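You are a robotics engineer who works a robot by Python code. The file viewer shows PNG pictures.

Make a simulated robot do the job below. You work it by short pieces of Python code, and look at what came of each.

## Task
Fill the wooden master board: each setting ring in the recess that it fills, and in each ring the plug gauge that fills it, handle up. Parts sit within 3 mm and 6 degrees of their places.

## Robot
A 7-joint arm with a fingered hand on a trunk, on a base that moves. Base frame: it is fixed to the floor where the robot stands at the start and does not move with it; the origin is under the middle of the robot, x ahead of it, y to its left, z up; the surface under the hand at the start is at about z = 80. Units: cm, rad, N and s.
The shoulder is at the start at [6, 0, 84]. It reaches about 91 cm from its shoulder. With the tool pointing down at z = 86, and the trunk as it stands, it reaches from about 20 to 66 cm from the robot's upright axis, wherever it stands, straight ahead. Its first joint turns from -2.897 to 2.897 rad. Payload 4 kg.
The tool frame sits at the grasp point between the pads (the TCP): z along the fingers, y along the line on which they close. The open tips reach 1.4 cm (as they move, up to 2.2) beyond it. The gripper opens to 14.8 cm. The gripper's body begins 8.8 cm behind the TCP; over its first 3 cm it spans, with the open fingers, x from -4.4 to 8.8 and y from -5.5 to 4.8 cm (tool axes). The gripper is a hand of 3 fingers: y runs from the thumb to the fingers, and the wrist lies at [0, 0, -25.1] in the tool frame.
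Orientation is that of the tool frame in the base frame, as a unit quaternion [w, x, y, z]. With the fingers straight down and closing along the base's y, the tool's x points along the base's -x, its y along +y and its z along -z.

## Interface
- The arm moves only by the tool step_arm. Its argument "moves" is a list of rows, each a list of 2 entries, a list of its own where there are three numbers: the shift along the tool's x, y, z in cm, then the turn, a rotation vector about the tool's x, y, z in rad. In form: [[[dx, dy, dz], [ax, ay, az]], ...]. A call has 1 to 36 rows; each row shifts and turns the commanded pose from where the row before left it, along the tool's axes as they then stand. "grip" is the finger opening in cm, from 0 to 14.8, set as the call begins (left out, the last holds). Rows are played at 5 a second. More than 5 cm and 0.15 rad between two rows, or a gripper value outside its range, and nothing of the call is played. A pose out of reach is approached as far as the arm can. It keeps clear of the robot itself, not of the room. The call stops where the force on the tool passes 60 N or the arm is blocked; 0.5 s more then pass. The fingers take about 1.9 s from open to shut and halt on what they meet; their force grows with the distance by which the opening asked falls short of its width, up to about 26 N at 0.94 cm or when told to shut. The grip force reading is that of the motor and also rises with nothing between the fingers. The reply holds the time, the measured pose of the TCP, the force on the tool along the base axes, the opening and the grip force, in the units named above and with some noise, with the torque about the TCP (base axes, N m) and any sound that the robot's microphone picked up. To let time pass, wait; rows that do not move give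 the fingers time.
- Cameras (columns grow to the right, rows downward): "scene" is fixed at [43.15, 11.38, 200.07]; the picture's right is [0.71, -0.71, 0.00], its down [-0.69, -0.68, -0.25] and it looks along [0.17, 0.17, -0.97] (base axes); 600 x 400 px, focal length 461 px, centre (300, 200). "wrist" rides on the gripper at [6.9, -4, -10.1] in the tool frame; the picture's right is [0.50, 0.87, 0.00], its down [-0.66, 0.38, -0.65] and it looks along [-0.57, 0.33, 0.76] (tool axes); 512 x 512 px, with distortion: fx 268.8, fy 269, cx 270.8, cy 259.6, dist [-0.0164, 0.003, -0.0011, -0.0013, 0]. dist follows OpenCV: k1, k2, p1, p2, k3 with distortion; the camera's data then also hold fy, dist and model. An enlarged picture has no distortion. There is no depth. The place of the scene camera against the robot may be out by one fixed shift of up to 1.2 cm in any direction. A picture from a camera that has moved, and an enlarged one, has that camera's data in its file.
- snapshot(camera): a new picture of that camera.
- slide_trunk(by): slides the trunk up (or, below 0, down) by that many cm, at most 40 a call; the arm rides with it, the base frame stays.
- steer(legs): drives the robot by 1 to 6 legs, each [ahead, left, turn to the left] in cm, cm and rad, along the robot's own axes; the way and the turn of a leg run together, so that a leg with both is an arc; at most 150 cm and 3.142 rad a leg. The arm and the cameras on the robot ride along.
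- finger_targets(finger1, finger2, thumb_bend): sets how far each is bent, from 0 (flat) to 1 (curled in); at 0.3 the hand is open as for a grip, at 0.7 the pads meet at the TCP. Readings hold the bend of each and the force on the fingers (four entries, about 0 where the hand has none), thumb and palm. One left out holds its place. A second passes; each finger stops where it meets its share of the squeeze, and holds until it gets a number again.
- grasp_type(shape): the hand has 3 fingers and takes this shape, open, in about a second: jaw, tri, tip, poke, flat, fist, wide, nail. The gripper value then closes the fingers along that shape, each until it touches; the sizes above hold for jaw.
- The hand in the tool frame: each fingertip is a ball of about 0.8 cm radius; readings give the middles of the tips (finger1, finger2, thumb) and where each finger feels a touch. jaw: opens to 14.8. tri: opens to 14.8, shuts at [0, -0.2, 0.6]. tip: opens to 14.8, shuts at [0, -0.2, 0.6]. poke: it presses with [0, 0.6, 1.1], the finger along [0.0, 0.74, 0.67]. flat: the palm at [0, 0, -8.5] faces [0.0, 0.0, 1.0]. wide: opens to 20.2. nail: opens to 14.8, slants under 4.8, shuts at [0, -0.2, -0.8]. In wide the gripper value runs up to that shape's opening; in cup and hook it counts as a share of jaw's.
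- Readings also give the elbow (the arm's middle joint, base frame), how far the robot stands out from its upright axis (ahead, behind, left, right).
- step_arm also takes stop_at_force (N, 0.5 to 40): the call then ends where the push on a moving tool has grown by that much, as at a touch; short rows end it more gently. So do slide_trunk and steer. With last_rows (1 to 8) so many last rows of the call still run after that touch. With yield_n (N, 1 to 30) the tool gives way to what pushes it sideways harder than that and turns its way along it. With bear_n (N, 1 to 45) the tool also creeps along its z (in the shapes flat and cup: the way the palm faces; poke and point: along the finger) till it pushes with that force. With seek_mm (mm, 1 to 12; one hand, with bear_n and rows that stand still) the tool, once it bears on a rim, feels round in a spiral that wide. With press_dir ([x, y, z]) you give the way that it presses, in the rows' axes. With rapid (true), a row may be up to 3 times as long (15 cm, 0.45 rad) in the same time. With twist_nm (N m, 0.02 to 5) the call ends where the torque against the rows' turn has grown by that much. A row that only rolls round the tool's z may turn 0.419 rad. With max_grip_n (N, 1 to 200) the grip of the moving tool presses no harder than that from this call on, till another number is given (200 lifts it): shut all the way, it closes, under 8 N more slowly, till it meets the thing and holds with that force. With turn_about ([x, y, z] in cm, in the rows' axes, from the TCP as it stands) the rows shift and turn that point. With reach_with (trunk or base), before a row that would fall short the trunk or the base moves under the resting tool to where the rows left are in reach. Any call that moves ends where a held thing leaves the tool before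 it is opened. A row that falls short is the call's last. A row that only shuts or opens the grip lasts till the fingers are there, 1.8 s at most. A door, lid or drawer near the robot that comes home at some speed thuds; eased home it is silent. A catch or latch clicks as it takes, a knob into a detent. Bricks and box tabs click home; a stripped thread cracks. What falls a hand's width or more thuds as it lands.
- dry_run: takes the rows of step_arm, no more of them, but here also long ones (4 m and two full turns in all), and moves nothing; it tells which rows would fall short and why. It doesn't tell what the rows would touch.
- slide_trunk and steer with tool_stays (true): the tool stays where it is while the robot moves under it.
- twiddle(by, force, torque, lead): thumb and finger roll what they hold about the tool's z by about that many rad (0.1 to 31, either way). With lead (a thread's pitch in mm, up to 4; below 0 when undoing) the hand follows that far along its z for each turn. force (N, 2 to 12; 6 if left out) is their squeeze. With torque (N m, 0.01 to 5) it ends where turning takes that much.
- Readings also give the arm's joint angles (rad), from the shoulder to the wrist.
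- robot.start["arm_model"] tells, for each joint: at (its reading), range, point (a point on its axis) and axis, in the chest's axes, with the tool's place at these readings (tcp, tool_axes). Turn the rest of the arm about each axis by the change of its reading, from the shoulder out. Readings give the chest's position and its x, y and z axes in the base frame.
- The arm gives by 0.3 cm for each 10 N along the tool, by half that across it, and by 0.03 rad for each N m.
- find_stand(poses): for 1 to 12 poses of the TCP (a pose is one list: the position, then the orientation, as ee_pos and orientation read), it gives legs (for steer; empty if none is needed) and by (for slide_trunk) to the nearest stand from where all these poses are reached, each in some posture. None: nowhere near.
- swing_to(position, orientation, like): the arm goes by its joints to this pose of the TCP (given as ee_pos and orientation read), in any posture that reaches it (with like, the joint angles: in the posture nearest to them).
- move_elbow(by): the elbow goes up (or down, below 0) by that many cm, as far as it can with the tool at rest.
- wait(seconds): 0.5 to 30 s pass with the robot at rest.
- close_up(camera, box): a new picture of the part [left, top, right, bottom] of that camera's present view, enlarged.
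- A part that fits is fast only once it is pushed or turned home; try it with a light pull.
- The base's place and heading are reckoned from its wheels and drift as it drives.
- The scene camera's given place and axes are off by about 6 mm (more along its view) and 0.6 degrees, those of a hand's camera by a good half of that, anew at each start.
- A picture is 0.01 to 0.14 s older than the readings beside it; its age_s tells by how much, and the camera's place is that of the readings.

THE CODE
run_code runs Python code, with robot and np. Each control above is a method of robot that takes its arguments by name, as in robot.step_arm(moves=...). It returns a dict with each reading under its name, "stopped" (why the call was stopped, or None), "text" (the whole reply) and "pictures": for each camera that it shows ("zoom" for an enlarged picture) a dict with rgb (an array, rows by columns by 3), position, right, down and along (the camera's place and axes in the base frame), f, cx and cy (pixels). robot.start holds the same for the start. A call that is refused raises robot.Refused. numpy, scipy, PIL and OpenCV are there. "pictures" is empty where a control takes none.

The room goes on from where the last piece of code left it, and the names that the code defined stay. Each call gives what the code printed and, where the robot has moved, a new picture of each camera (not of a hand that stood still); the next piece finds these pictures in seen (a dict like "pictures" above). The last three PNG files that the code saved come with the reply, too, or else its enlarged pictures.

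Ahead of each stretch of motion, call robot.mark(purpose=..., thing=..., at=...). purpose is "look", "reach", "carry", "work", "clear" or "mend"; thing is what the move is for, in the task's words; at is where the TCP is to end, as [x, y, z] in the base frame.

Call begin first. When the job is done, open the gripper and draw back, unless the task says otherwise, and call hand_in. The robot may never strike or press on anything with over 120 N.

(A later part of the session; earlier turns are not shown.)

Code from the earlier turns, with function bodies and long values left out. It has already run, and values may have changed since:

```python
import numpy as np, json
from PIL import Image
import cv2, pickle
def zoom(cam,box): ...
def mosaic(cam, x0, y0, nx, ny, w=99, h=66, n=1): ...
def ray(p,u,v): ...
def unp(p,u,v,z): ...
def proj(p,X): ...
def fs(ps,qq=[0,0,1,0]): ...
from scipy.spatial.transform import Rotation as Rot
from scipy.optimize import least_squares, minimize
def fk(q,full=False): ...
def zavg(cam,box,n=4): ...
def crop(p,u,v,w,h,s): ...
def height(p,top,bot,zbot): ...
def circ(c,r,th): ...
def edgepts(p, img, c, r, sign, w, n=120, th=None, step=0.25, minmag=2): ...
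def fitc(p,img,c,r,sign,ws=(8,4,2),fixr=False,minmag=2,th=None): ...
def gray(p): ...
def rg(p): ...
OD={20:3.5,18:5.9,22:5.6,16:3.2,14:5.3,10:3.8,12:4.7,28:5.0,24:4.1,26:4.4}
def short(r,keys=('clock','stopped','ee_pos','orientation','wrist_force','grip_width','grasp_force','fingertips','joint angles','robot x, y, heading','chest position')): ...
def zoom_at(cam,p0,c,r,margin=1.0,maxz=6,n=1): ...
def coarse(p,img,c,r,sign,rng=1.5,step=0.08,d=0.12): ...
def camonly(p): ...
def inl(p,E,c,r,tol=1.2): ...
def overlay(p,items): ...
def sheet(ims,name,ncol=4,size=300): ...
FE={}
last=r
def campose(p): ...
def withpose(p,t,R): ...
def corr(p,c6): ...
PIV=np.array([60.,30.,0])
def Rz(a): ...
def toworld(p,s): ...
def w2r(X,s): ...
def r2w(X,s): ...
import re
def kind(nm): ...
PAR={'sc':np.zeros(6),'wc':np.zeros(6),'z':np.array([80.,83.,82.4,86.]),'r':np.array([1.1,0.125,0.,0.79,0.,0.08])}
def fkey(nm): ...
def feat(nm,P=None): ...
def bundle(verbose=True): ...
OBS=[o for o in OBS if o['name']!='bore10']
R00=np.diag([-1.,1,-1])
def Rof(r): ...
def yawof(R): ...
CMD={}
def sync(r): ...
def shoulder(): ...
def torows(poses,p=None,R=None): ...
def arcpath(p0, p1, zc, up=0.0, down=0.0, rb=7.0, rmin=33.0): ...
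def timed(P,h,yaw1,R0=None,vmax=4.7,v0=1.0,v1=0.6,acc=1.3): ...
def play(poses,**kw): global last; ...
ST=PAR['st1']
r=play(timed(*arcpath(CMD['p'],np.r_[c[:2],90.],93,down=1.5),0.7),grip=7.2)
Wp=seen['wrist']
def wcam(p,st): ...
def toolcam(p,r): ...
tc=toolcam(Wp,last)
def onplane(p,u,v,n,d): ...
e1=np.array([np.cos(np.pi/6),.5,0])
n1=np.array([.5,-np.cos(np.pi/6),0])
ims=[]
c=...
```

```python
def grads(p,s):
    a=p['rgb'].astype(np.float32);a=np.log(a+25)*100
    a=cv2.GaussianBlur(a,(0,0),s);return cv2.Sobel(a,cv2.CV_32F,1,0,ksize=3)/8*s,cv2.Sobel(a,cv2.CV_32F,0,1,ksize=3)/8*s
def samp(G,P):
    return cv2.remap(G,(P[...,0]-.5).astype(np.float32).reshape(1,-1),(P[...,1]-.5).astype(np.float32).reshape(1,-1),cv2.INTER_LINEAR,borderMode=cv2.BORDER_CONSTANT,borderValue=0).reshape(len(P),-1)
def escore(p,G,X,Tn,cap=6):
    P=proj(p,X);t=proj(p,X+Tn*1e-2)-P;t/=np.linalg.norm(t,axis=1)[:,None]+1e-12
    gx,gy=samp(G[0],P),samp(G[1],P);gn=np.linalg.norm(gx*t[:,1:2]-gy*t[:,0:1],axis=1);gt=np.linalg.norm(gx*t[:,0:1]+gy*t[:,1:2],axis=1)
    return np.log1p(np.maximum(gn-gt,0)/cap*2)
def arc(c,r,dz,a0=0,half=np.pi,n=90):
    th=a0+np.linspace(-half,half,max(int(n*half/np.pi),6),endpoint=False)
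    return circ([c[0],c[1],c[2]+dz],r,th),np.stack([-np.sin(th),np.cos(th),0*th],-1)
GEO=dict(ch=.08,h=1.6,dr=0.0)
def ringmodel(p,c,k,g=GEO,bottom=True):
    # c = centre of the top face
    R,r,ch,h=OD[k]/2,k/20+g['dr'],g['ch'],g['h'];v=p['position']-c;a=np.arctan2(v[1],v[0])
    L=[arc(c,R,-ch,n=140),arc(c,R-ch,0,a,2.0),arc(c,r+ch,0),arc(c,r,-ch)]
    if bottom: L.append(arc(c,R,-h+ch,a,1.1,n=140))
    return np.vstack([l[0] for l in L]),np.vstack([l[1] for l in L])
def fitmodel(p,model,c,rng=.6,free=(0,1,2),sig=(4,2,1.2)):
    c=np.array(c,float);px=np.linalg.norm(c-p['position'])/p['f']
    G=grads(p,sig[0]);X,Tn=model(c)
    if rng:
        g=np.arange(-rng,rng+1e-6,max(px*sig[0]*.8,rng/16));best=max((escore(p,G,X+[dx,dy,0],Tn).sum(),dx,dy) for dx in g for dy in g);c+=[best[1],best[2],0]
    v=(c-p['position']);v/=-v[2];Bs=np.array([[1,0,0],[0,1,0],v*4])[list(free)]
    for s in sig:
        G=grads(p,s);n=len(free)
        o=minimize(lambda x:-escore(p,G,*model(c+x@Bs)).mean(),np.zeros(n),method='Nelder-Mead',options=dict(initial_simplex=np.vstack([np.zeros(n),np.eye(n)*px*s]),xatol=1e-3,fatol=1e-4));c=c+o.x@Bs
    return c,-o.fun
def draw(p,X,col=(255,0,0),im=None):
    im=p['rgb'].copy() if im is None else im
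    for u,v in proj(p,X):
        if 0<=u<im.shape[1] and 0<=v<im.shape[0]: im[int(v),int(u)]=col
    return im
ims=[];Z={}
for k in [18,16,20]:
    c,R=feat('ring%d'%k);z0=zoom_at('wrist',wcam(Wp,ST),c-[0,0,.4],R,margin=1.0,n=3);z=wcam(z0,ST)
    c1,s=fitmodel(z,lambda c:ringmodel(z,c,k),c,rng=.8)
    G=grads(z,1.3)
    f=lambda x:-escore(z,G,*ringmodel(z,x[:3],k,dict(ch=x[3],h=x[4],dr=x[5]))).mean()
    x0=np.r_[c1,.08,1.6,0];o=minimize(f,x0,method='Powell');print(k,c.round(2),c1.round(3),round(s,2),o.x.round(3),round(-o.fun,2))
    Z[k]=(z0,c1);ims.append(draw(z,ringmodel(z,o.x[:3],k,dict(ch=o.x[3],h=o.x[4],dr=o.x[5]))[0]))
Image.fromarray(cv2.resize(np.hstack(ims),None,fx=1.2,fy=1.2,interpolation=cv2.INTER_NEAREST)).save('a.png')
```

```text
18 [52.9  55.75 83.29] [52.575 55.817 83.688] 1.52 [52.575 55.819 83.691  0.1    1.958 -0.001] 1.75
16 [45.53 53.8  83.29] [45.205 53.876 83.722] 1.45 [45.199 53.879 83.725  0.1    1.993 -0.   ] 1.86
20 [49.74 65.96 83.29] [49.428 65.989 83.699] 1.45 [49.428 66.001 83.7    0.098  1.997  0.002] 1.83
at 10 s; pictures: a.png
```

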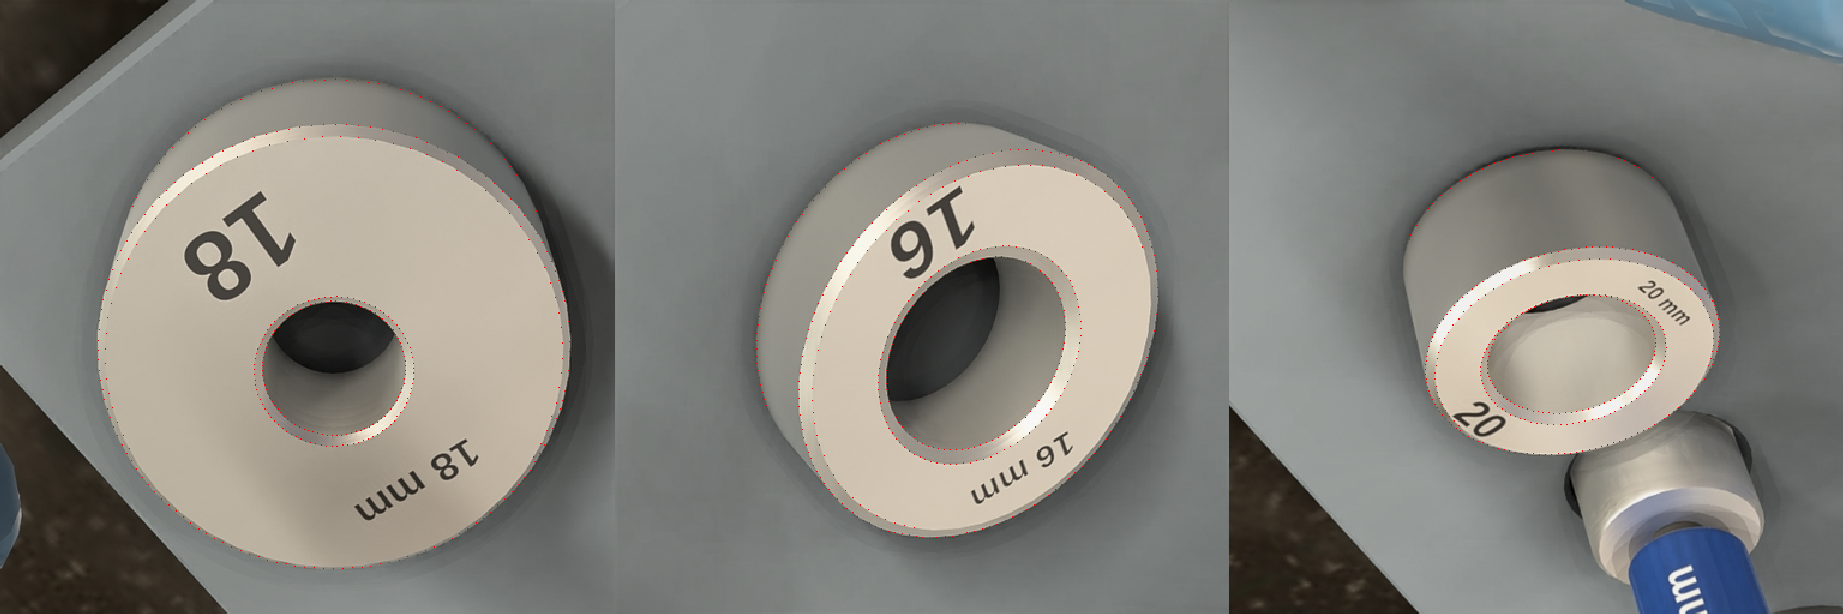

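```python
GEO.update(ch=.1,h=2.0,dr=0.)
def addobs(nm,z0,zc,c,R,stand):
    OBS.append(dict(cam='wrist',stand=stand,name=nm,p=camonly(z0),E=proj(zc,circ(c,R,np.linspace(0,2*np.pi,48,endpoint=False)))))
for k,(z0,c1) in Z.items():
    z=wcam(z0,ST);c1,s=fitmodel(z,lambda c:ringmodel(z,c,k),c1,rng=0);addobs('ring%d'%k,z0,z,c1-[0,0,.1],OD[k]/2,1)
def line(c,r,z0,z1,p,n=20):
    v=p['position'][:2]-c[:2];d=np.linalg.norm(v);a=np.arctan2(v[1],v[0]);b=np.arccos(min(r/d,1));X=[]
    for s in(1,-1):
        zz=np.linspace(z0,z1,n);X.append(np.c_[np.full(n,c[0]+r*np.cos(a+s*b)),np.full(n,c[1]+r*np.sin(a+s*b)),c[2]+zz])
    X=np.vstack(X);return X,np.tile([0,0,1.],(len(X),1))
PG=dict(rh=.8,ch=.08,lh=3.2,gt=3.7,gb=6.2,dg=.05)
def plugmodel(p,c,k,g=PG,parts='thg'):
    v=p['position']-c;a=np.arctan2(v[1],v[0]);rg_=k/20-g['dg'];L=[]
    if 't' in parts: L+=[arc(c,g['rh'],-g['ch'],n=60),arc(c,g['rh']-g['ch'],0,n=60)]
    if 'h' in parts: L+=[line(c,g['rh'],-.2,-g['lh']+.1,p,30),arc(c,g['rh'],-g['lh'],a,1.3,n=60)]
    if 'g' in parts: L+=[line(c,rg_,-g['gt']-.1,-g['gt']-1.1,p,12)]
    if 'b' in parts: L+=[line(c,rg_,-g['gt']-.1,-g['gb']+.1,p,25),arc(c,rg_,-g['gb'],a,1.3,n=90)]
    return np.vstack([l[0] for l in L]),np.vstack([l[1] for l in L])
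ims=[]
for k in [24,28]:
    c,R=feat('top%d'%k);z0=zoom_at('wrist',wcam(Wp,ST),c-[0,0,2.4],2.6,margin=1.0,n=3);z=wcam(z0,ST)
    c1,s=fitmodel(z,lambda c:plugmodel(z,c,k,parts='t'),c+[-.3,0,.4],rng=.6,free=(0,1));print(k,c,c1,s)
    addobs('top%d'%k,z0,z,c1-[0,0,.08],.8,1);Z[k]=(z0,c1)
bundle();ST=PAR['st1']
for k in [24,28]:
    z=wcam(Z[k][0],ST);c=feat('top%d'%k)[0]+[0,0,.08];ims.append(draw(z,plugmodel(z,c,k)[0]))
Image.fromarray(cv2.resize(np.hstack(ims),None,fx=1.5,fy=1.5,interpolation=cv2.INTER_NEAREST)).save('a.png')
print(w2r(feat('ring18')[0],ST))
```

```text
24 [48.92463918 70.66284151 86.4592047 ] [48.66911655 70.29958168 86.8592047 ] 1.5617289285496723
28 [47.51986098 75.99840422 86.4592047 ] [47.30849836 75.50444742 86.8592047 ] 1.9226655143755695
sc [-0.0058  0.0003 -0.0044 -0.7008 -0.5495 -0.8285] sd [0.0028 0.003  0.0041 0.3908 0.4496 0.4823]
wc [ 0.0021  0.0033  0.0021 -0.1466 -0.404  -0.159 ] sd [0.0009 0.0032 0.0032 0.1478 0.2542 0.2326]
z [79.9708 83.5225 82.2053 86.3471] sd [0.3201 0.3124 0.3192 0.3114]
r [ 1.1087  0.1482 -0.002   0.8008 -0.0036  0.08  ] sd [0.006  0.0118 0.0089 0.0046 0.0051 0.03  ]
st0 [ 0. -0. -0.] sd [0.001 0.001 0.   ]
st1 [ 0.3766  0.1272 -0.0053] sd [0.1608 0.1627 0.0015]
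rms 0.013 0.011 [('top28', 1, 0.023), ('ring18', None, 0.022), ('top24', 1, 0.022), ('ring22', None, 0.018), ('ring20', None, 0.018)]
[52.03771193 55.37010245 83.52248916]
at 10 s; pictures: a.png
```

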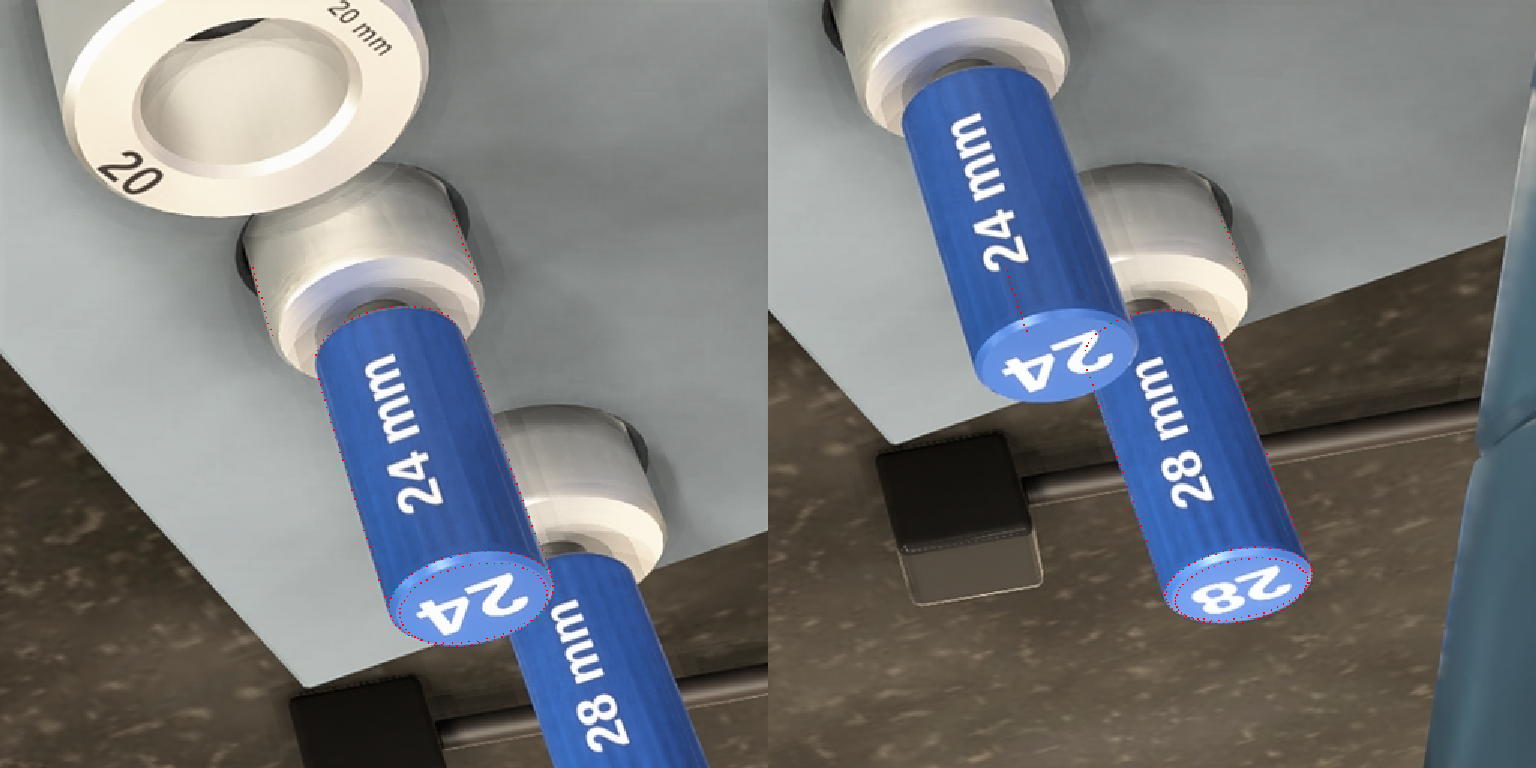

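```python
def down_to(tg,vmax=2.5,v1=0.4,frac=0.55,yaw=None):
    d=np.array(tg)-np.array(last['ee_pos']);p0=CMD['p'];s=np.linspace(0,1,200);h=np.clip(s/frac,0,1);h=h*h*(3-2*h)
    P=p0+np.c_[d[0]*h,d[1]*h,d[2]*s]
    return timed(P,h,yawof(CMD['R']) if yaw is None else yaw,vmax=vmax,v0=.8,v1=v1,acc=.8)
def hold(n=1): return [(CMD['p'].copy(),CMD['R'].copy())]*n
def tips(r):
    P=np.array(r['fingertips']);A=2*(P[1:,:2]-P[0,:2]);b=(P[1:,:2]**2).sum(1)-(P[0,:2]**2).sum();c=np.linalg.solve(A,b)
    print('tips',r['fingertips'],'centre',c.round(3),'dia',round(2*(np.linalg.norm(P[0,:2]-c)-.8),2),'forces',r['finger forces']);return c
c=w2r(feat('ring18')[0],ST)
r=play(down_to([c[0],c[1],83.6]))
r=play(hold(),grip=5.0,max_grip_n=18);tips(r);print(r['text'])
```

```text
t 11.5 rows 5 stopped None pos [52.3, 55.22, 83.75] err [-0.06 -0.03  0.12] [-0.001  0.004 -0.   ] F [0.8, -0.3, -1.4] w 7.11 gf 0.1 chest z 113.81
   > joints allow a turn about the tool's z of: [5.411, -2.793]
t 12.8 rows 1 stopped None pos [52.32, 55.22, 83.73] err [-0.04 -0.03  0.1 ] [-0.001  0.002 -0.   ] F [-0.1, -0.4, 0.4] w 5.56 gf 15.7 chest z 113.81
   > mean force: [0.22, -0.22, 0.25]
   > touch: [[2.58, 1.49, 0.46], [-2.38, 1.35, 0.55], [0.06, -2.99, 0.52]]
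   > joints allow a turn about the tool's z of: [5.411, -2.793]
tips [[3.01, 1.74, 0.53], [-2.78, 1.56, 0.5], [0.01, -3.49, 0.52]] centre [ 0.17  -0.106] dia 5.18 forces [14.3, 12.5, 0.0, 0.1, 14.0, 0.0]
clock: 12.8
ee_pos: [52.32, 55.22, 83.73]
orientation: [-0.001, -0.343, 0.94, 0.0]
wrist_force: [-0.1, -0.4, 0.4]
mean force: [0.22, -0.22, 0.25]
wrist_torque: [-0.03, 0.02, -0.02]
grip_width: 5.56
grasp_force: 15.7
shape: jaw
bend: [0.56, 0.57, 0.55]
finger forces: [14.3, 12.5, 0.0, 0.1, 14.0, 0.0]
fingertips: [[3.01, 1.74, 0.53], [-2.78, 1.56, 0.5], [0.01, -3.49, 0.52]]
touch: [[2.58, 1.49, 0.46], [-2.38, 1.35, 0.55], [0.06, -2.99, 0.52]]
joint angles: [-0.784, 0.656, 0.209, 2.192, -0.398, 0.33, -0.948]
elbow: [47.59, 42.46, 138.33]
joints allow a turn about the tool's z of: [5.411, -2.793]
trunk travel left (down, up): [-57.4, 1.6]
robot x, y, heading: [25.72, 25.21, -0.008]
stands out: [32.1, 32.8, 37.0, 30.2]
chest position: [25.62, 25.54, 113.81]
chest axes: [[1.0, -0.0048, -0.0001], [0.0048, 1.0, -0.0001], [0.0001, 0.0001, 1.0]]
at 13 s; pictures: scene, wrist
```

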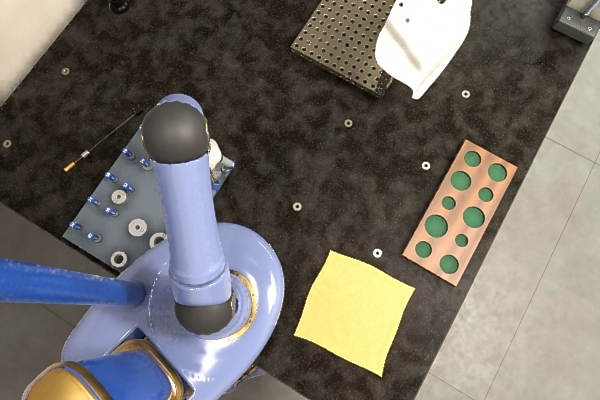

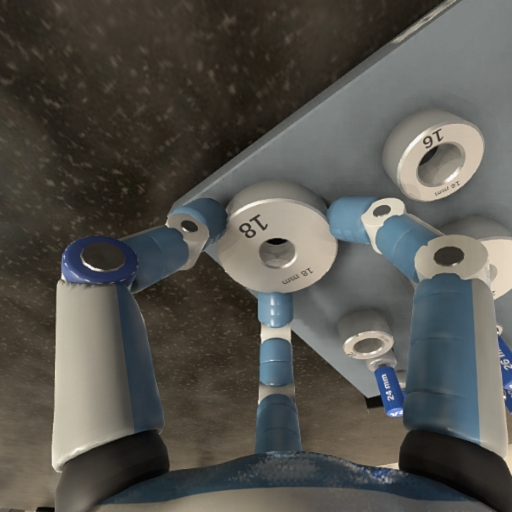

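```python
print('prev pic',Wp['position'],'zoom',Z[18][0]['position'])
Wp=seen['wrist']
def meas_ring(k,c,stand=None,st=None,rng=.6,n=2,free=(0,1,2),bottom=True):
    st=ST if st is None else st
    z0=zoom_at('wrist',wcam(Wp,st),c-[0,0,.6],OD[k]/2,margin=1.1,n=n);z=wcam(z0,st)
    c1,s=fitmodel(z,lambda c:ringmodel(z,c,k,bottom=bottom),c,rng=rng,free=free)
    if stand is not None: addobs('ring%d'%k,z0,z,c1-[0,0,.1],OD[k]/2,stand)
    return c1,s,draw(z,ringmodel(z,c1,k,bottom=bottom)[0]),z0
ims=[]
for k in [18,16,20]:
    c=feat('ring%d'%k)[0]+[0,0,.1];c1,s,im,z0=meas_ring(k,c,stand=None if k==18 else 1);ims.append(im);print(k,(c1-c).round(3),round(s,2),z0['position'],Wp['position'])
    if k==18: print('in tool',Rof(last).T@(w2r(c1,ST)-last['ee_pos']))
sheet(ims,'a.png',3,512)
```

```text
prev pic [ 49.44  48.35 100.27] zoom [ 49.44  48.35 100.27]
18 [-0.102 -0.053 -0.069] 1.73 [49.46 47.75 93.86] [49.46 47.75 93.86]
in tool [0.23108018 0.32143714 0.17696878]
16 [-0.129 -0.071 -0.063] 1.8 [49.46 47.75 93.86] [49.46 47.75 93.86]
20 [-0.131 -0.184 -0.01 ] 1.58 [49.46 47.75 93.86] [49.46 47.75 93.86]
at 13 s; pictures: a.png
```

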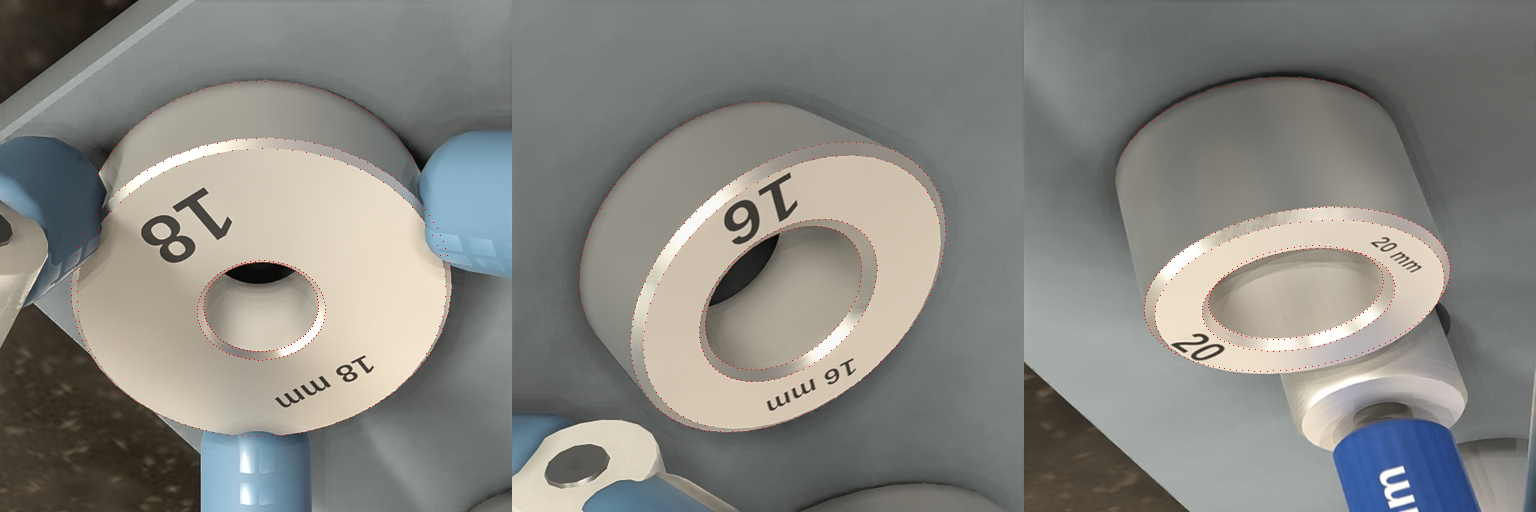

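```python
HELD=[(camonly(z0),dict(last))]
c=w2r(feat('rec18')[0],ST)
robot.mark(purpose='carry',thing='setting ring 18',at=[float(c[0]),float(c[1]),83.6])
r=play(timed(*arcpath(CMD['p'],np.r_[c[:2],87.5],91.5,up=2.5,down=.5),-0.3));tips(r);print(r.get('touch'))
```

```text
t 14.2 rows 18 stopped stopped in row 5: the held thing left the tool; the commanded pose is now the measured one pos [54.56, 51.47, 91.09] err [-29.37  48.78   3.59] [ 0.005 -0.009  0.947] F [0.0, -0.4, 0.0] w 4.9 gf 0.1 chest z 113.78
   > joints allow a turn about the tool's z of: [5.411, -2.618]
   > stopped in row 5: the held thing left the tool; the commanded pose is now the measured one
tips [[2.82, 1.55, 0.59], [-2.86, 1.6, 0.55], [0.03, -3.33, 0.52]] centre [-0.034 -0.056] dia 4.95 forces [0.0, 0.1, 0.0, 0.1, 0.1, 0.1]
None
at 14 s; pictures: scene, wrist
```

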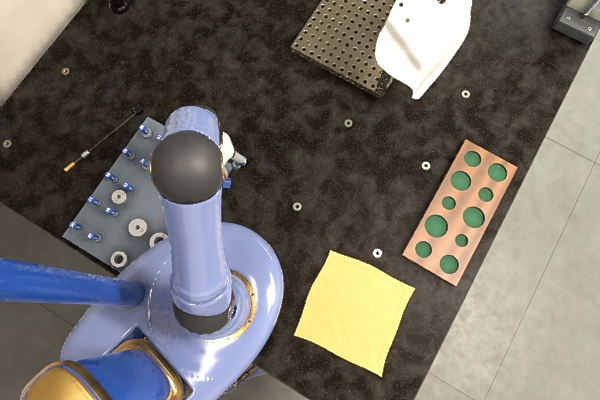

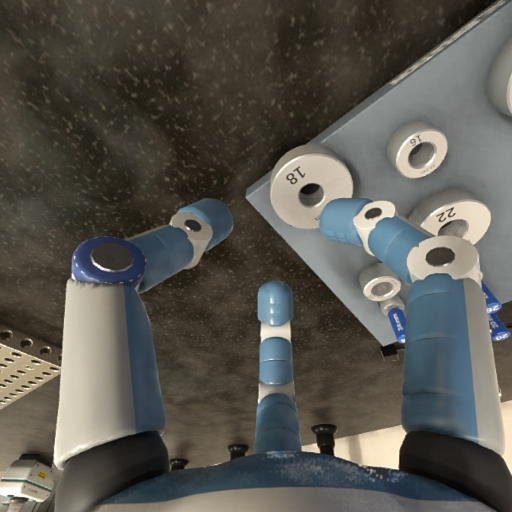

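```python
Wp=seen['wrist'];ims=[]
for k in [18,16,20]:
    c=feat('ring%d'%k)[0]+[0,0,.1];c1,s,im,z0=meas_ring(k,c,stand=None if k==18 else 1,rng=1.0);ims.append(im);print(k,(c1-c).round(3),round(s,2))
tc=toolcam(Wp,last)
for t in last['fingertips']:
    t=np.array(t);z0=zoom_at('wrist',tc,t-[0,0,.5],1.0,margin=.9,n=2);z=toolcam(z0,last)
    v=t-z['position'];v/=np.linalg.norm(v);a=np.cross(v,[0,0,1]);a/=np.linalg.norm(a);b=np.cross(v,a);th=np.linspace(0,6.28,200)
    ims.append(draw(z,t+.8*(np.cos(th)[:,None]*a+np.sin(th)[:,None]*b)))
sheet(ims,'a.png',3,512)
```

```text
18 [ 0.886  0.309 -1.072] 0.26
16 [-0.039 -0.135 -0.022] 1.79
20 [-0.032 -0.224  0.054] 1.71
at 14 s; pictures: a.png
```

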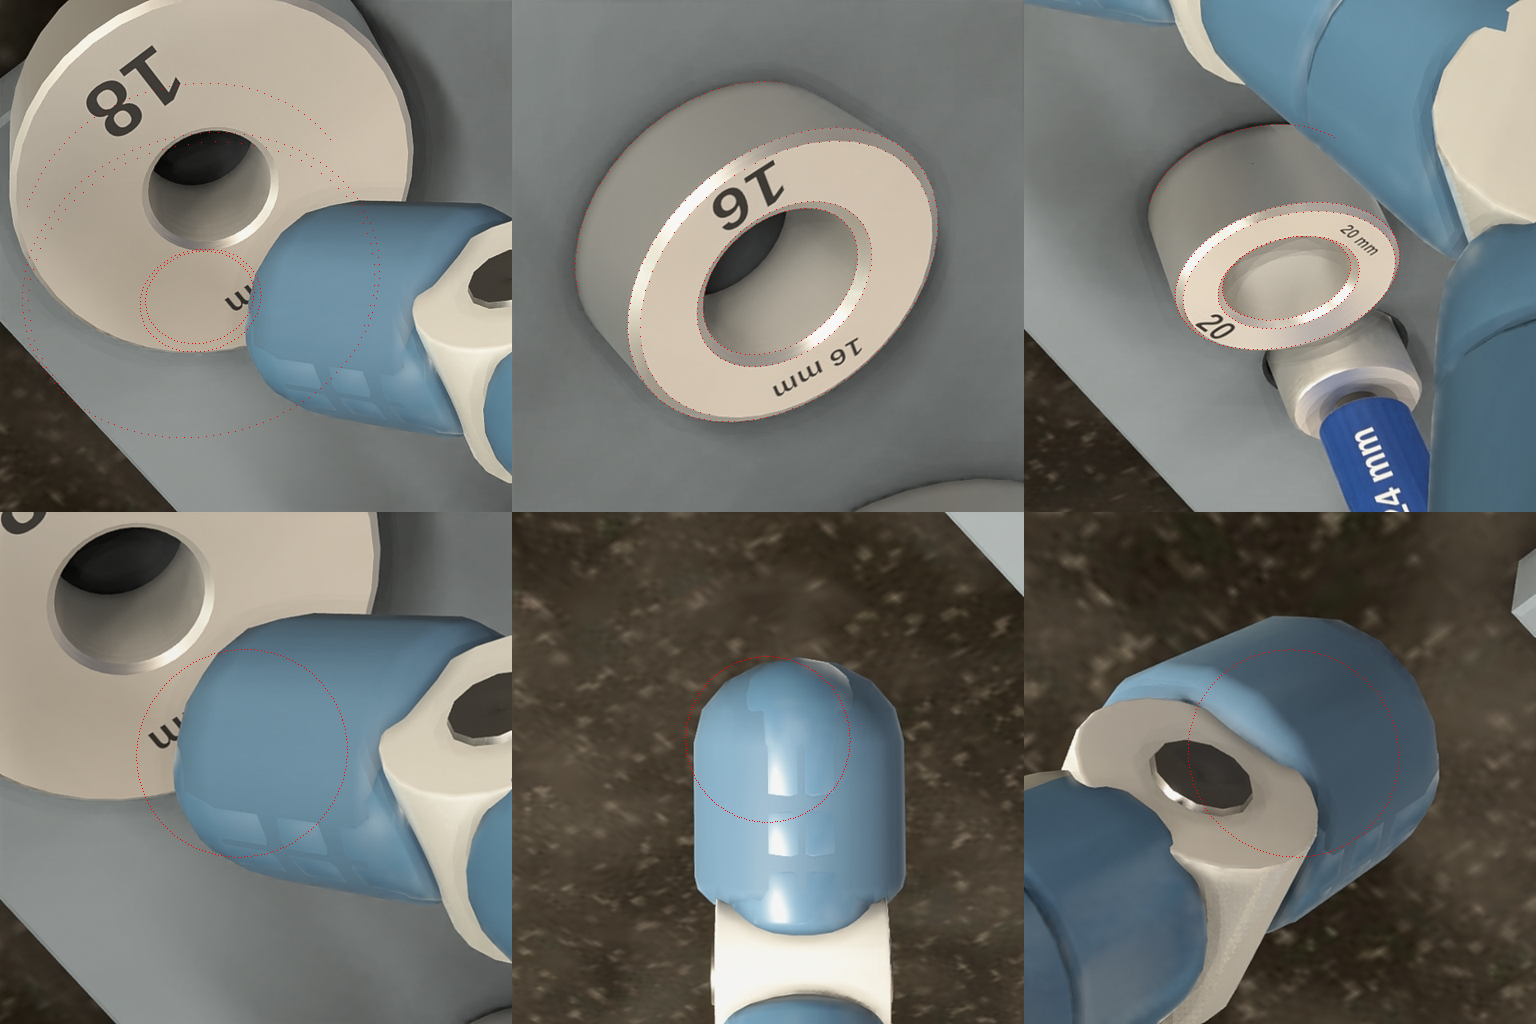

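```python
print(last['bend'])
HC=[]  # (camera-frame point, nominal camera in tool frame, tool xy)
def addheld(p,r,X_tool_meas,wc,xy):
    t,R=campose(p);Rt=Rof(r);t=Rt.T@(t-np.array(r['ee_pos']));R=Rt.T@R
    Xc=(R@Rot.from_rotvec(wc[:3]).as_matrix()).T@(X_tool_meas-t-R@wc[3:]);HC.append((Xc,t,R,np.array(xy)))
addheld(*HELD[0],np.array([0.231,0.321,0.177]),PAR['wc'].copy(),[0.16,-0.09])
def bundle(verbose=True):
    obs=[o for o in OBS if len(o['E'])>20]
    for o in obs:
        if o['stand'] is not None and 'st%d'%o['stand'] not in PAR: PAR['st%d'%o['stand']]=np.zeros(3)
        o['view']='v'+str(np.round(o['p']['position'],2).tolist()) if o['cam']=='wrist' else None
        if o['view'] and o['view'] not in PAR: PAR[o['view']]=np.zeros(6)
        if 'xy' not in o:
            E=o['E'][np.linspace(0,len(o['E'])-1,16).astype(int)];p=o['p'];o['xy']=np.stack([(E[:,0]-p['cx'])/p['f'],(E[:,1]-p['cy'])/p['f'],np.ones(16)],1)
    keys=list(PAR);off=np.cumsum([0]+[len(PAR[k]) for k in keys])
    un=lambda x:{k:x[off[i]:off[i+1]] for i,k in enumerate(keys)}
    t0=np.array([campose(o['p'])[0] for o in obs]);R0=np.array([campose(o['p'])[1] for o in obs]);XY=np.array([o['xy'] for o in obs])
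    isw=np.array([o['cam']=='wrist' for o in obs]);x0=np.concatenate([PAR[k] for k in keys]);names=sorted({o['name'] for o in obs});ni=[names.index(o['name']) for o in obs]
    def f(x):
        P=un(x);c6=np.array([P['wc']+P[o['view']] if o['view'] else P['sc'] for o in obs])
        t=t0+np.einsum('nij,nj->ni',R0,c6[:,3:]);R=R0@Rot.from_rotvec(c6[:,:3]).as_matrix()
        s=np.array([P['st%d'%o['stand']] if o['stand'] is not None else np.zeros(3) for o in obs])
        M=Rot.from_rotvec(np.c_[np.zeros((len(obs),2)),s[:,2]]).as_matrix()
        t=np.einsum('nij,nj->ni',M,t-PIV)+PIV+np.c_[s[:,:2],np.zeros(len(obs))];R=M@R
        F=[feat(n,P) for n in names];C=np.array([a for a,b in F])[ni];Rr=np.array([b for a,b in F])[ni]
        d=np.einsum('nij,nkj->nki',R,XY);X=t[:,None]+d*((C[:,2]-t[:,2])[:,None]/d[...,2])[...,None]
        e=np.linalg.norm(X[...,:2]-C[:,None,:2],axis=2)-Rr[:,None]
        dist=np.linalg.norm(C-t,axis=1);sig=np.where(isw,0.004+0.0005*dist,0.015)
        pri=[P['sc'][:3]/0.007,P['sc'][3:]/1.0,P['wc'][:3]/0.004,P['wc'][3:]/0.3,P['st0']/[1e-3,1e-3,1e-5],[P['r'][2]/0.02,(P['z'][0]-80)/0.5,(P['z'][3]-P['z'][1]-3.0)/.3,(P['r'][3]-.8)/.01,(P['r'][5]-.08)/.03]]
        pri+=[P[k]/[3,3,.04] for k in keys if k[:2]=='st']+[P[k]/[.002,.002,.002,.07,.07,.07] for k in keys if k[0]=='v']
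        Rw=Rot.from_rotvec(P['wc'][:3]).as_matrix()
        pri+=[((t_+R_@P['wc'][3:]+R_@Rw@Xc)[:2]-xy)/.08 for Xc,t_,R_,xy in HC]+[[(P['z'][i]-v)/s_] for i,v,s_ in ZP]
        f.e=e;return np.concatenate([(e/sig[:,None]/2).ravel()]+pri+[(x-x0)*0.02])
    o=least_squares(f,x0,loss='soft_l1',x_scale='jac',max_nfev=20);f(o.x)
    PAR.update({k:v.copy() for k,v in un(o.x).items()})
    sd=un(np.sqrt(np.diag(np.linalg.pinv(o.jac.T@o.jac))))
    if verbose:
        for k in keys:
            if k in('sc','wc','z','r') or k[:2]=='st': print(k,PAR[k].round(4),'sd',sd[k].round(4))
        print('views',np.round([PAR[k] for k in keys if k[0]=='v'],3))
        rms=np.sqrt((f.e**2).mean(1));print('rms',rms[isw].mean().round(3),rms[~isw].mean().round(3),[(obs[i]['name'],obs[i]['stand'],float(rms[i].round(3))) for i in np.argsort(-rms)[:5]])
ZP=[]
bundle();ST=PAR['st1']
c=unp(wcam(Wp,ST),311,195,PAR['z'][1]+.1);c18,s,im,z0=meas_ring(18,c,rng=.6);print(c18,s,c18-feat('ring18')[0],w2r(c18,ST));Image.fromarray(im).save('a.png')
print([feat('ring%d'%k)[0].round(2) for k in(16,22)])
```

```text
[0.57, 0.57, 0.57]
sc [-0.007   0.002  -0.0008 -0.4694 -0.5096 -0.8348] sd [0.0023 0.0022 0.0037 0.2748 0.3494 0.4219]
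wc [ 0.0019  0.0008  0.0046 -0.4779 -0.5233 -0.1928] sd [0.0013 0.0024 0.0028 0.083  0.2371 0.26  ]
z [79.9307 83.427  82.1513 86.2511] sd [0.3497 0.3467 0.3491 0.3477]
r [ 1.1072  0.1495  0.0005  0.8027 -0.0036  0.08  ] sd [0.0042 0.0083 0.0057 0.0032 0.0037 0.03  ]
st0 [ 0. -0.  0.] sd [0.001 0.001 0.   ]
st1 [ 0.4043  0.059  -0.0052] sd [0.1763 0.1623 0.0024]
views [[ 0.     0.001  0.001 -0.002  0.008 -0.011]
 [-0.001 -0.     0.    -0.014  0.005  0.013]
 [ 0.     0.001 -0.001  0.02  -0.097 -0.025]
 [-0.    -0.001  0.    -0.051  0.026 -0.012]
 [ 0.001 -0.     0.001  0.055  0.025  0.052]]
rms 0.008 0.011 [('ring18', None, 0.023), ('top24', 1, 0.02), ('top28', 1, 0.02), ('ring14', None, 0.019), ('ring22', None, 0.019)]
[52.9474305  53.08879229 83.53277606] 1.6720236001217494 [ 0.13433253 -2.07334455  0.10582485] [52.42284862 52.99049171 83.53277606]
[array([45.43, 53.23, 83.43]), array([43.5 , 60.61, 83.43])]
at 14 s; pictures: a.png
```

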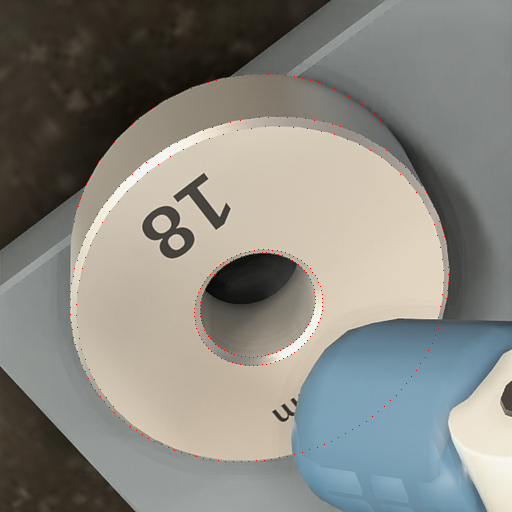

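```python
def path_to(tg,vmax=2.5,v1=0.4,frac=0.55,yaw=None):
    d=np.array(tg)-CMD['p'];s=np.linspace(0,1,200);h=np.clip(s/frac,0,1);h=h*h*(3-2*h)
    return timed(CMD['p']+np.c_[d[0]*h,d[1]*h,d[2]*s],h,yawof(CMD['R']) if yaw is None else yaw,vmax=vmax,v0=.8,v1=v1,acc=.8)
def vert(dz,step):
    n=int(np.ceil(abs(dz)/step));return [(CMD['p']+[0,0,dz*(i+1)/n],CMD['R'].copy()) for i in range(n)]
c=w2r(c18,ST)
robot.mark(purpose='mend',thing='setting ring 18',at=[float(c[0]),float(c[1]),83.1])
r=play(path_to([c[0],c[1],83.7],vmax=1.6,frac=.5),grip=7.1)
r=play(vert(-1.3,.13),stop_at_force=2);tips(r);print(r.get('touch'))
```

```text
t 16.1 rows 7 stopped None pos [52.48, 52.9, 83.82] err [ 0.06 -0.09  0.12] [-0.001  0.004 -0.   ] F [0.2, 0.9, 0.0] w 6.99 gf 0.0 chest z 113.87
   > joints allow a turn about the tool's z of: [5.411, -2.793]
t 18.0 rows 10 stopped stopped in row 7: the force on the tool changed by as much as was asked; the commanded pose now lies on the row's line, as far along as the tool got pos [52.27, 53.0, 83.05] err [-0.15  0.01  0.65] [-0.001  0.004  0.002] F [0.2, -1.0, 0.6] w 7.0 gf 0.1 chest z 113.87
   > touch: [[5.22, 3.34, -0.5], [-3.92, 1.92, 1.51], -]
   > joints allow a turn about the tool's z of: [5.411, -2.793]
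   > stopped in row 7: the force on the tool changed by as much as was asked; the commanded pose now lies on the row's line, as far along as the tool got
tips [[3.72, 2.14, 0.61], [-3.72, 2.23, 0.61], [0.0, -4.31, 0.59]] centre [-0.026  0.003] dia 7.03 forces [0.8, 0.6, 0.1, 0.0, 0.0, 0.0]
[[5.22, 3.34, -0.5], [-3.92, 1.92, 1.51], None]
at 18 s; pictures: scene, wrist
```

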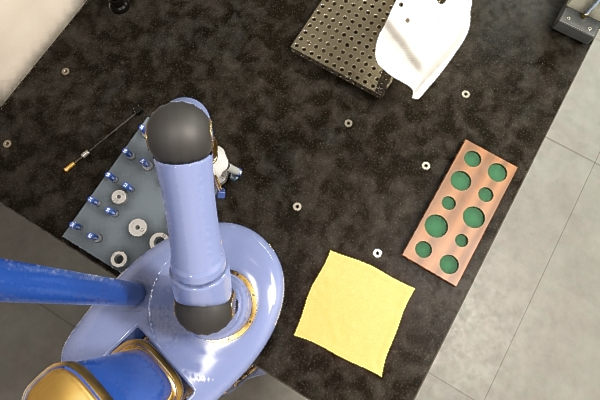

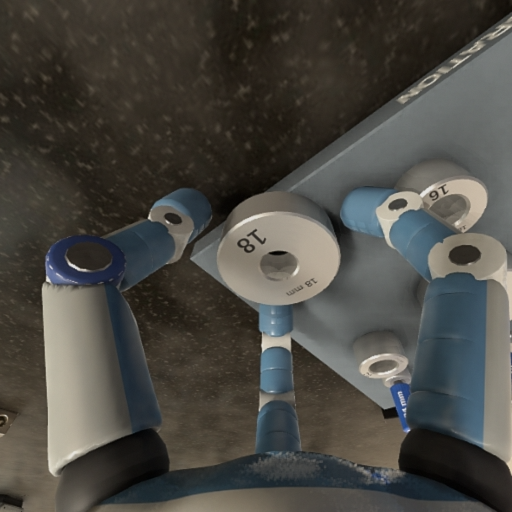

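```python
def play(poses,**kw):
    global last
    p_start=CMD['p'].copy();R_start=CMD['R'].copy()
    r=robot.step_arm(moves=torows(poses),**kw);last=r;m=np.array(r['ee_pos'])
    if r['stopped']:
        if "row's line" in r['stopped']:
            A=[(p_start,R_start)]+list(poses);best=None
            for (a,Ra),(b,Rb) in zip(A[:-1],A[1:]):
                d=b-a;s=np.clip((m-a)@d/max(d@d,1e-9),0,1);q=a+s*d
                if best is None or np.linalg.norm(q-m)<best[0]: best=(np.linalg.norm(q-m),q,Ra if s<.5 else Rb)
            CMD['p'],CMD['R']=best[1],best[2].copy()
        else: sync(r)
    else: CMD['p'],CMD['R']=poses[-1][0].copy(),poses[-1][1].copy()
    e=m-CMD['p'];er=Rot.from_matrix(Rof(r)@CMD['R'].T).as_rotvec()
    print('t',r['clock'],'rows',len(poses),'pos',r['ee_pos'],'err',e.round(2),er.round(3),'F',r['wrist_force'],'w',r['grip_width'],'gf',r['grasp_force'],'chest z',r['chest position'][2])
    for l in r['text'].split('\n'):
        if not re.match(r'(clock|ee_pos|orientation|wrist_|grip_w|grasp_f|shape|bend|finger|joint|elbow|trunk tr|robot x|stands|chest)',l): print('   >',l)
    return r
CMD['p']=np.array([c[0],c[1],83.05]);CMD['R']=Rz(0.647)@R00
ZP=[(1,81.54+1.9,.05)]
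r=play(vert(.3,.3),grip=4.0,max_grip_n=20);tips(r)
r=play(hold(2));tips(r)
Wp=robot.snapshot(camera='wrist')['pictures']['wrist']
def held_ring(k,guess=(0,0,-.1),rng=.6,tilt=True):
    tc=toolcam(Wp,last)
    # flip to a z-up frame fixed to the tool
    F=np.diag([-1.,1,-1]);fl=lambda p:(lambda t,R:withpose(p,F@t,F@R))(*campose(p))
    c=F@np.array(guess,float);z0=zoom_at('wrist',fl(tc),c-[0,0,.6],OD[k]/2,margin=1.0,n=2);z=fl(toolcam(z0,last))
    c1,s=fitmodel(z,lambda c:ringmodel(z,c,k),c,rng=rng);X,Tn=ringmodel(z,c1,k);tl=np.zeros(2)
    if tilt:
        for sg in(3,1.3):
            G=grads(z,sg);c0=c1.copy();X0,T0=ringmodel(z,c0,k);v=c0-z['position'];v/=-v[2]
            def mod(x):
                M=Rot.from_rotvec([x[3]*.5,x[4]*.5,0]).as_matrix();return (X0-c0)@M.T+c0+[x[0],x[1],0]+v*x[2]*3,T0@M.T
            x0=np.r_[0,0,0,tl*2];o=minimize(lambda x:-escore(z,G,*mod(x)).mean(),x0,method='Nelder-Mead',options=dict(initial_simplex=np.vstack([x0,x0+np.eye(5)*.015*sg]),xatol=5e-4,fatol=1e-4,maxfev=1500))
            c1=c0+[o.x[0],o.x[1],0]+v*o.x[2]*3;tl=o.x[3:]*.5;s=-o.fun;X=mod(o.x)[0]
    ax=F@Rot.from_rotvec([*tl,0]).apply([0,0,-1.])
    print('held ring',k,'top centre in tool',(F@c1).round(3),'axis',ax.round(3),'score',round(s,2));return F@c1,ax,draw(z,X),z0
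h0=held_ring(18)
```

```text
t 18.8 rows 1 pos [52.36, 53.04, 83.31] err [-0.06  0.05 -0.04] [0.001 0.004 0.   ] F [-0.3, 1.3, 1.5] w 4.97 gf 13.8 chest z 113.87
   > touch: [[2.48, 1.43, 0.72], [-2.71, 1.52, 0.71], [-0.09, -2.81, 0.69]]
tips [[3.09, 1.85, 0.74], [-3.15, 1.73, 0.75], [0.03, -3.45, 0.73]] centre [0.003 0.099] dia 5.5 forces [3.4, 4.1, 0.0, 0.1, 2.5, 0.0]
t 19.5 rows 2 pos [52.36, 52.98, 83.35] err [-0.06 -0.01  0.  ] [-0.001  0.002  0.   ] F [-0.4, 0.3, 0.5] w 5.12 gf 19.2 chest z 113.87
   > mean force: [0.46, 0.61, 0.25]
   > touch: [[2.5, 1.35, 0.53], [-2.67, 1.54, 0.65], [-0.17, -2.83, 0.58]]
tips [[2.95, 1.7, 0.53], [-3.07, 1.75, 0.58], [-0.02, -3.16, 0.63]] centre [-0.073  0.21 ] dia 5.14 forces [17.2, 18.4, 0.0, 0.1, 18.1, 0.0]
held ring 18 top centre in tool [ 0.017  0.008 -0.166] axis [-0.001  0.001  1.   ] score 1.74
at 20 s; pictures: scene, wrist, 366_zoom.png, 367_zoom.png
```

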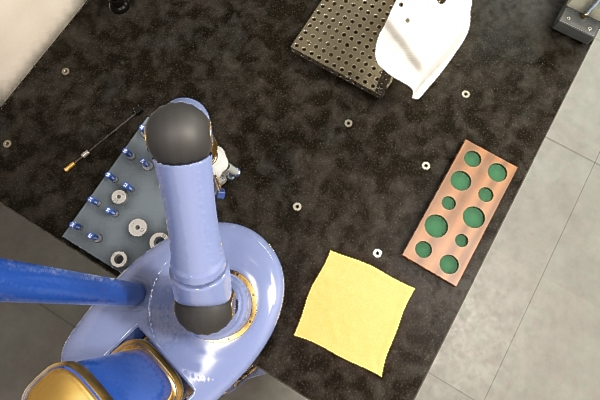

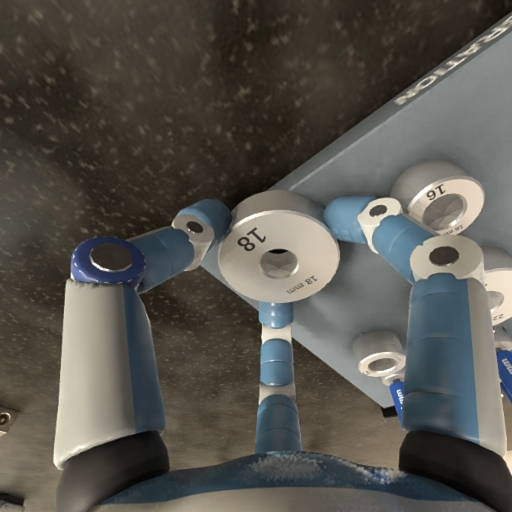

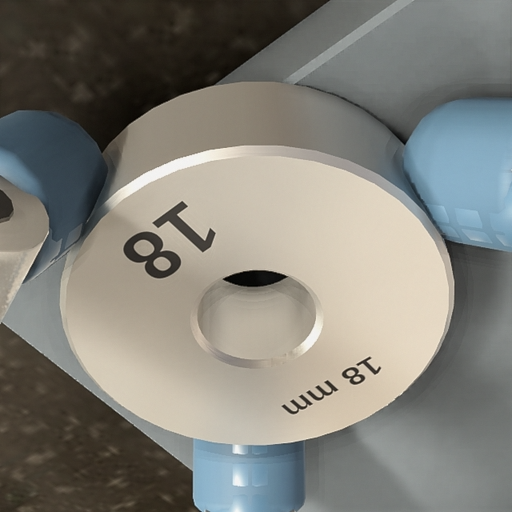

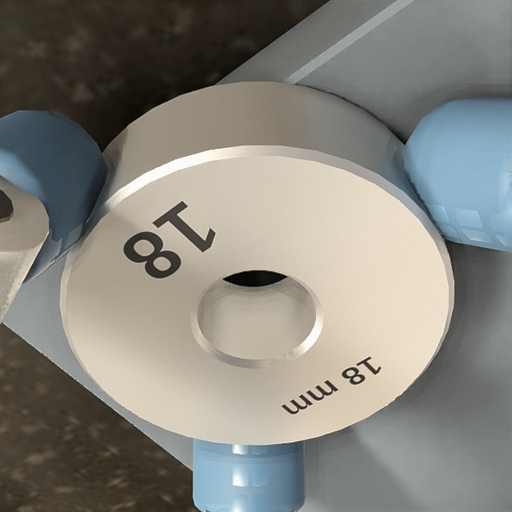

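```python
r=play(vert(1.5,.5));tips(r)
Wp=robot.snapshot(camera='wrist')['pictures']['wrist']
h1=held_ring(18,h0[0]);sheet([h0[2],h1[2]],'a.png',2,512)
```

```text
t 20.5 rows 3 pos [52.48, 52.87, 84.79] err [ 0.06 -0.12 -0.06] [-0.001  0.004  0.002] F [0.2, -0.1, -3.6] w 5.12 gf 20.1 chest z 113.87
   > touch: [[2.5, 1.32, 0.56], [-2.71, 1.53, 0.59], [-0.11, -2.84, 0.58]]
tips [[2.89, 1.73, 0.61], [-3.07, 1.74, 0.61], [-0.02, -3.16, 0.63]] centre [-0.093  0.194] dia 5.11 forces [17.3, 18.9, 0.0, 0.0, 18.5, 0.1]
held ring 18 top centre in tool [-0.137  0.06  -0.225] axis [-0.002 -0.003  1.   ] score 1.69
at 21 s; pictures: scene, wrist, a.png
```

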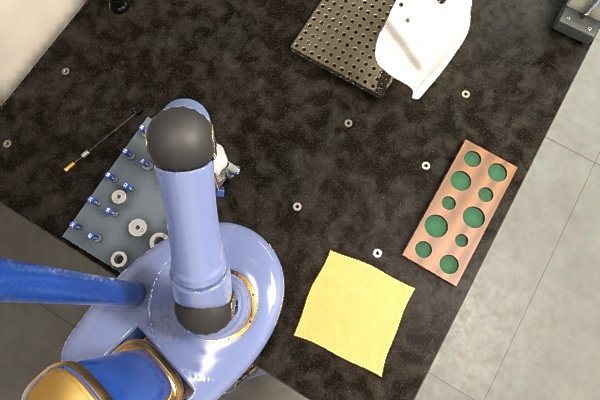

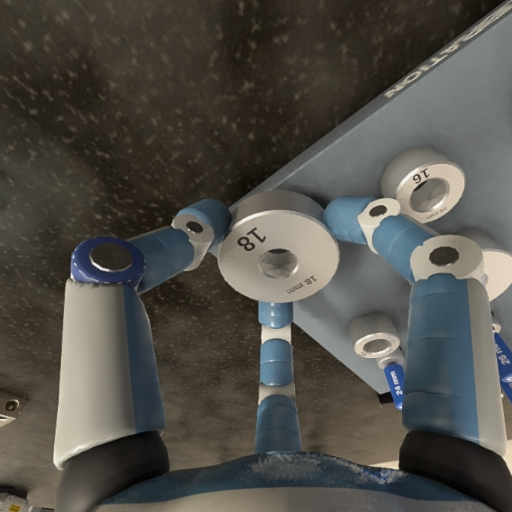

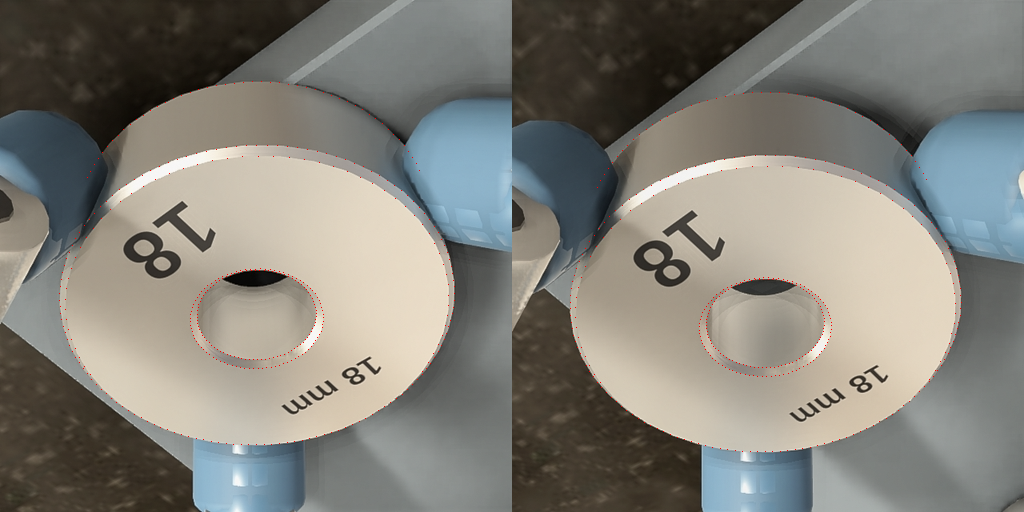

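```python
MS=[]
def note_mount(p,r):
    t,R=campose(p);Rt=Rof(r);MS.append((Rt.T@(t-np.array(r['ee_pos'])),Rt.T@R))
note_mount(robot.start['pictures']['wrist'],robot.start);note_mount(*HELD[0]);note_mount(Wp,last)
c=w2r(feat('rec18')[0],ST)
robot.mark(purpose='carry',thing='setting ring 18',at=[float(c[0]),float(c[1]),83.6])
r=play(timed(*arcpath(CMD['p'],np.r_[c[:2],87.0],91.,up=1.,down=.5),-0.3,acc=1.0,v0=.8));tips(r)
note_mount(seen['wrist'] if False else r['pictures']['wrist'],r)
for t,R in MS: print(t.round(3),R.T.round(4).ravel())
```

```text
t 24.8 rows 19 pos [84.47, 2.47, 87.25] err [0.5  0.23 0.25] [-0.006  0.003  0.003] F [-0.4, 0.0, -3.3] w 5.16 gf 20.0 chest z 113.9
   > touch: [[2.46, 1.47, 0.53], [-2.68, 1.57, 0.58], [-0.15, -2.81, 0.66]]
tips [[2.88, 1.66, 0.42], [-3.05, 1.77, 0.7], [0.04, -3.32, 0.61]] centre [-0.116  0.069] dia 5.18 forces [17.1, 19.5, 0.0, 0.1, 19.3, 0.1]
Traceback (most recent call last):
  File "code27", line 9, in <module>
    note_mount(seen['wrist'] if False else r['pictures']['wrist'],r)
                                           ~~~~~~~~~~~~~^^^^^^^^^
KeyError: 'wrist'
at 25 s; pictures: scene, wrist
```

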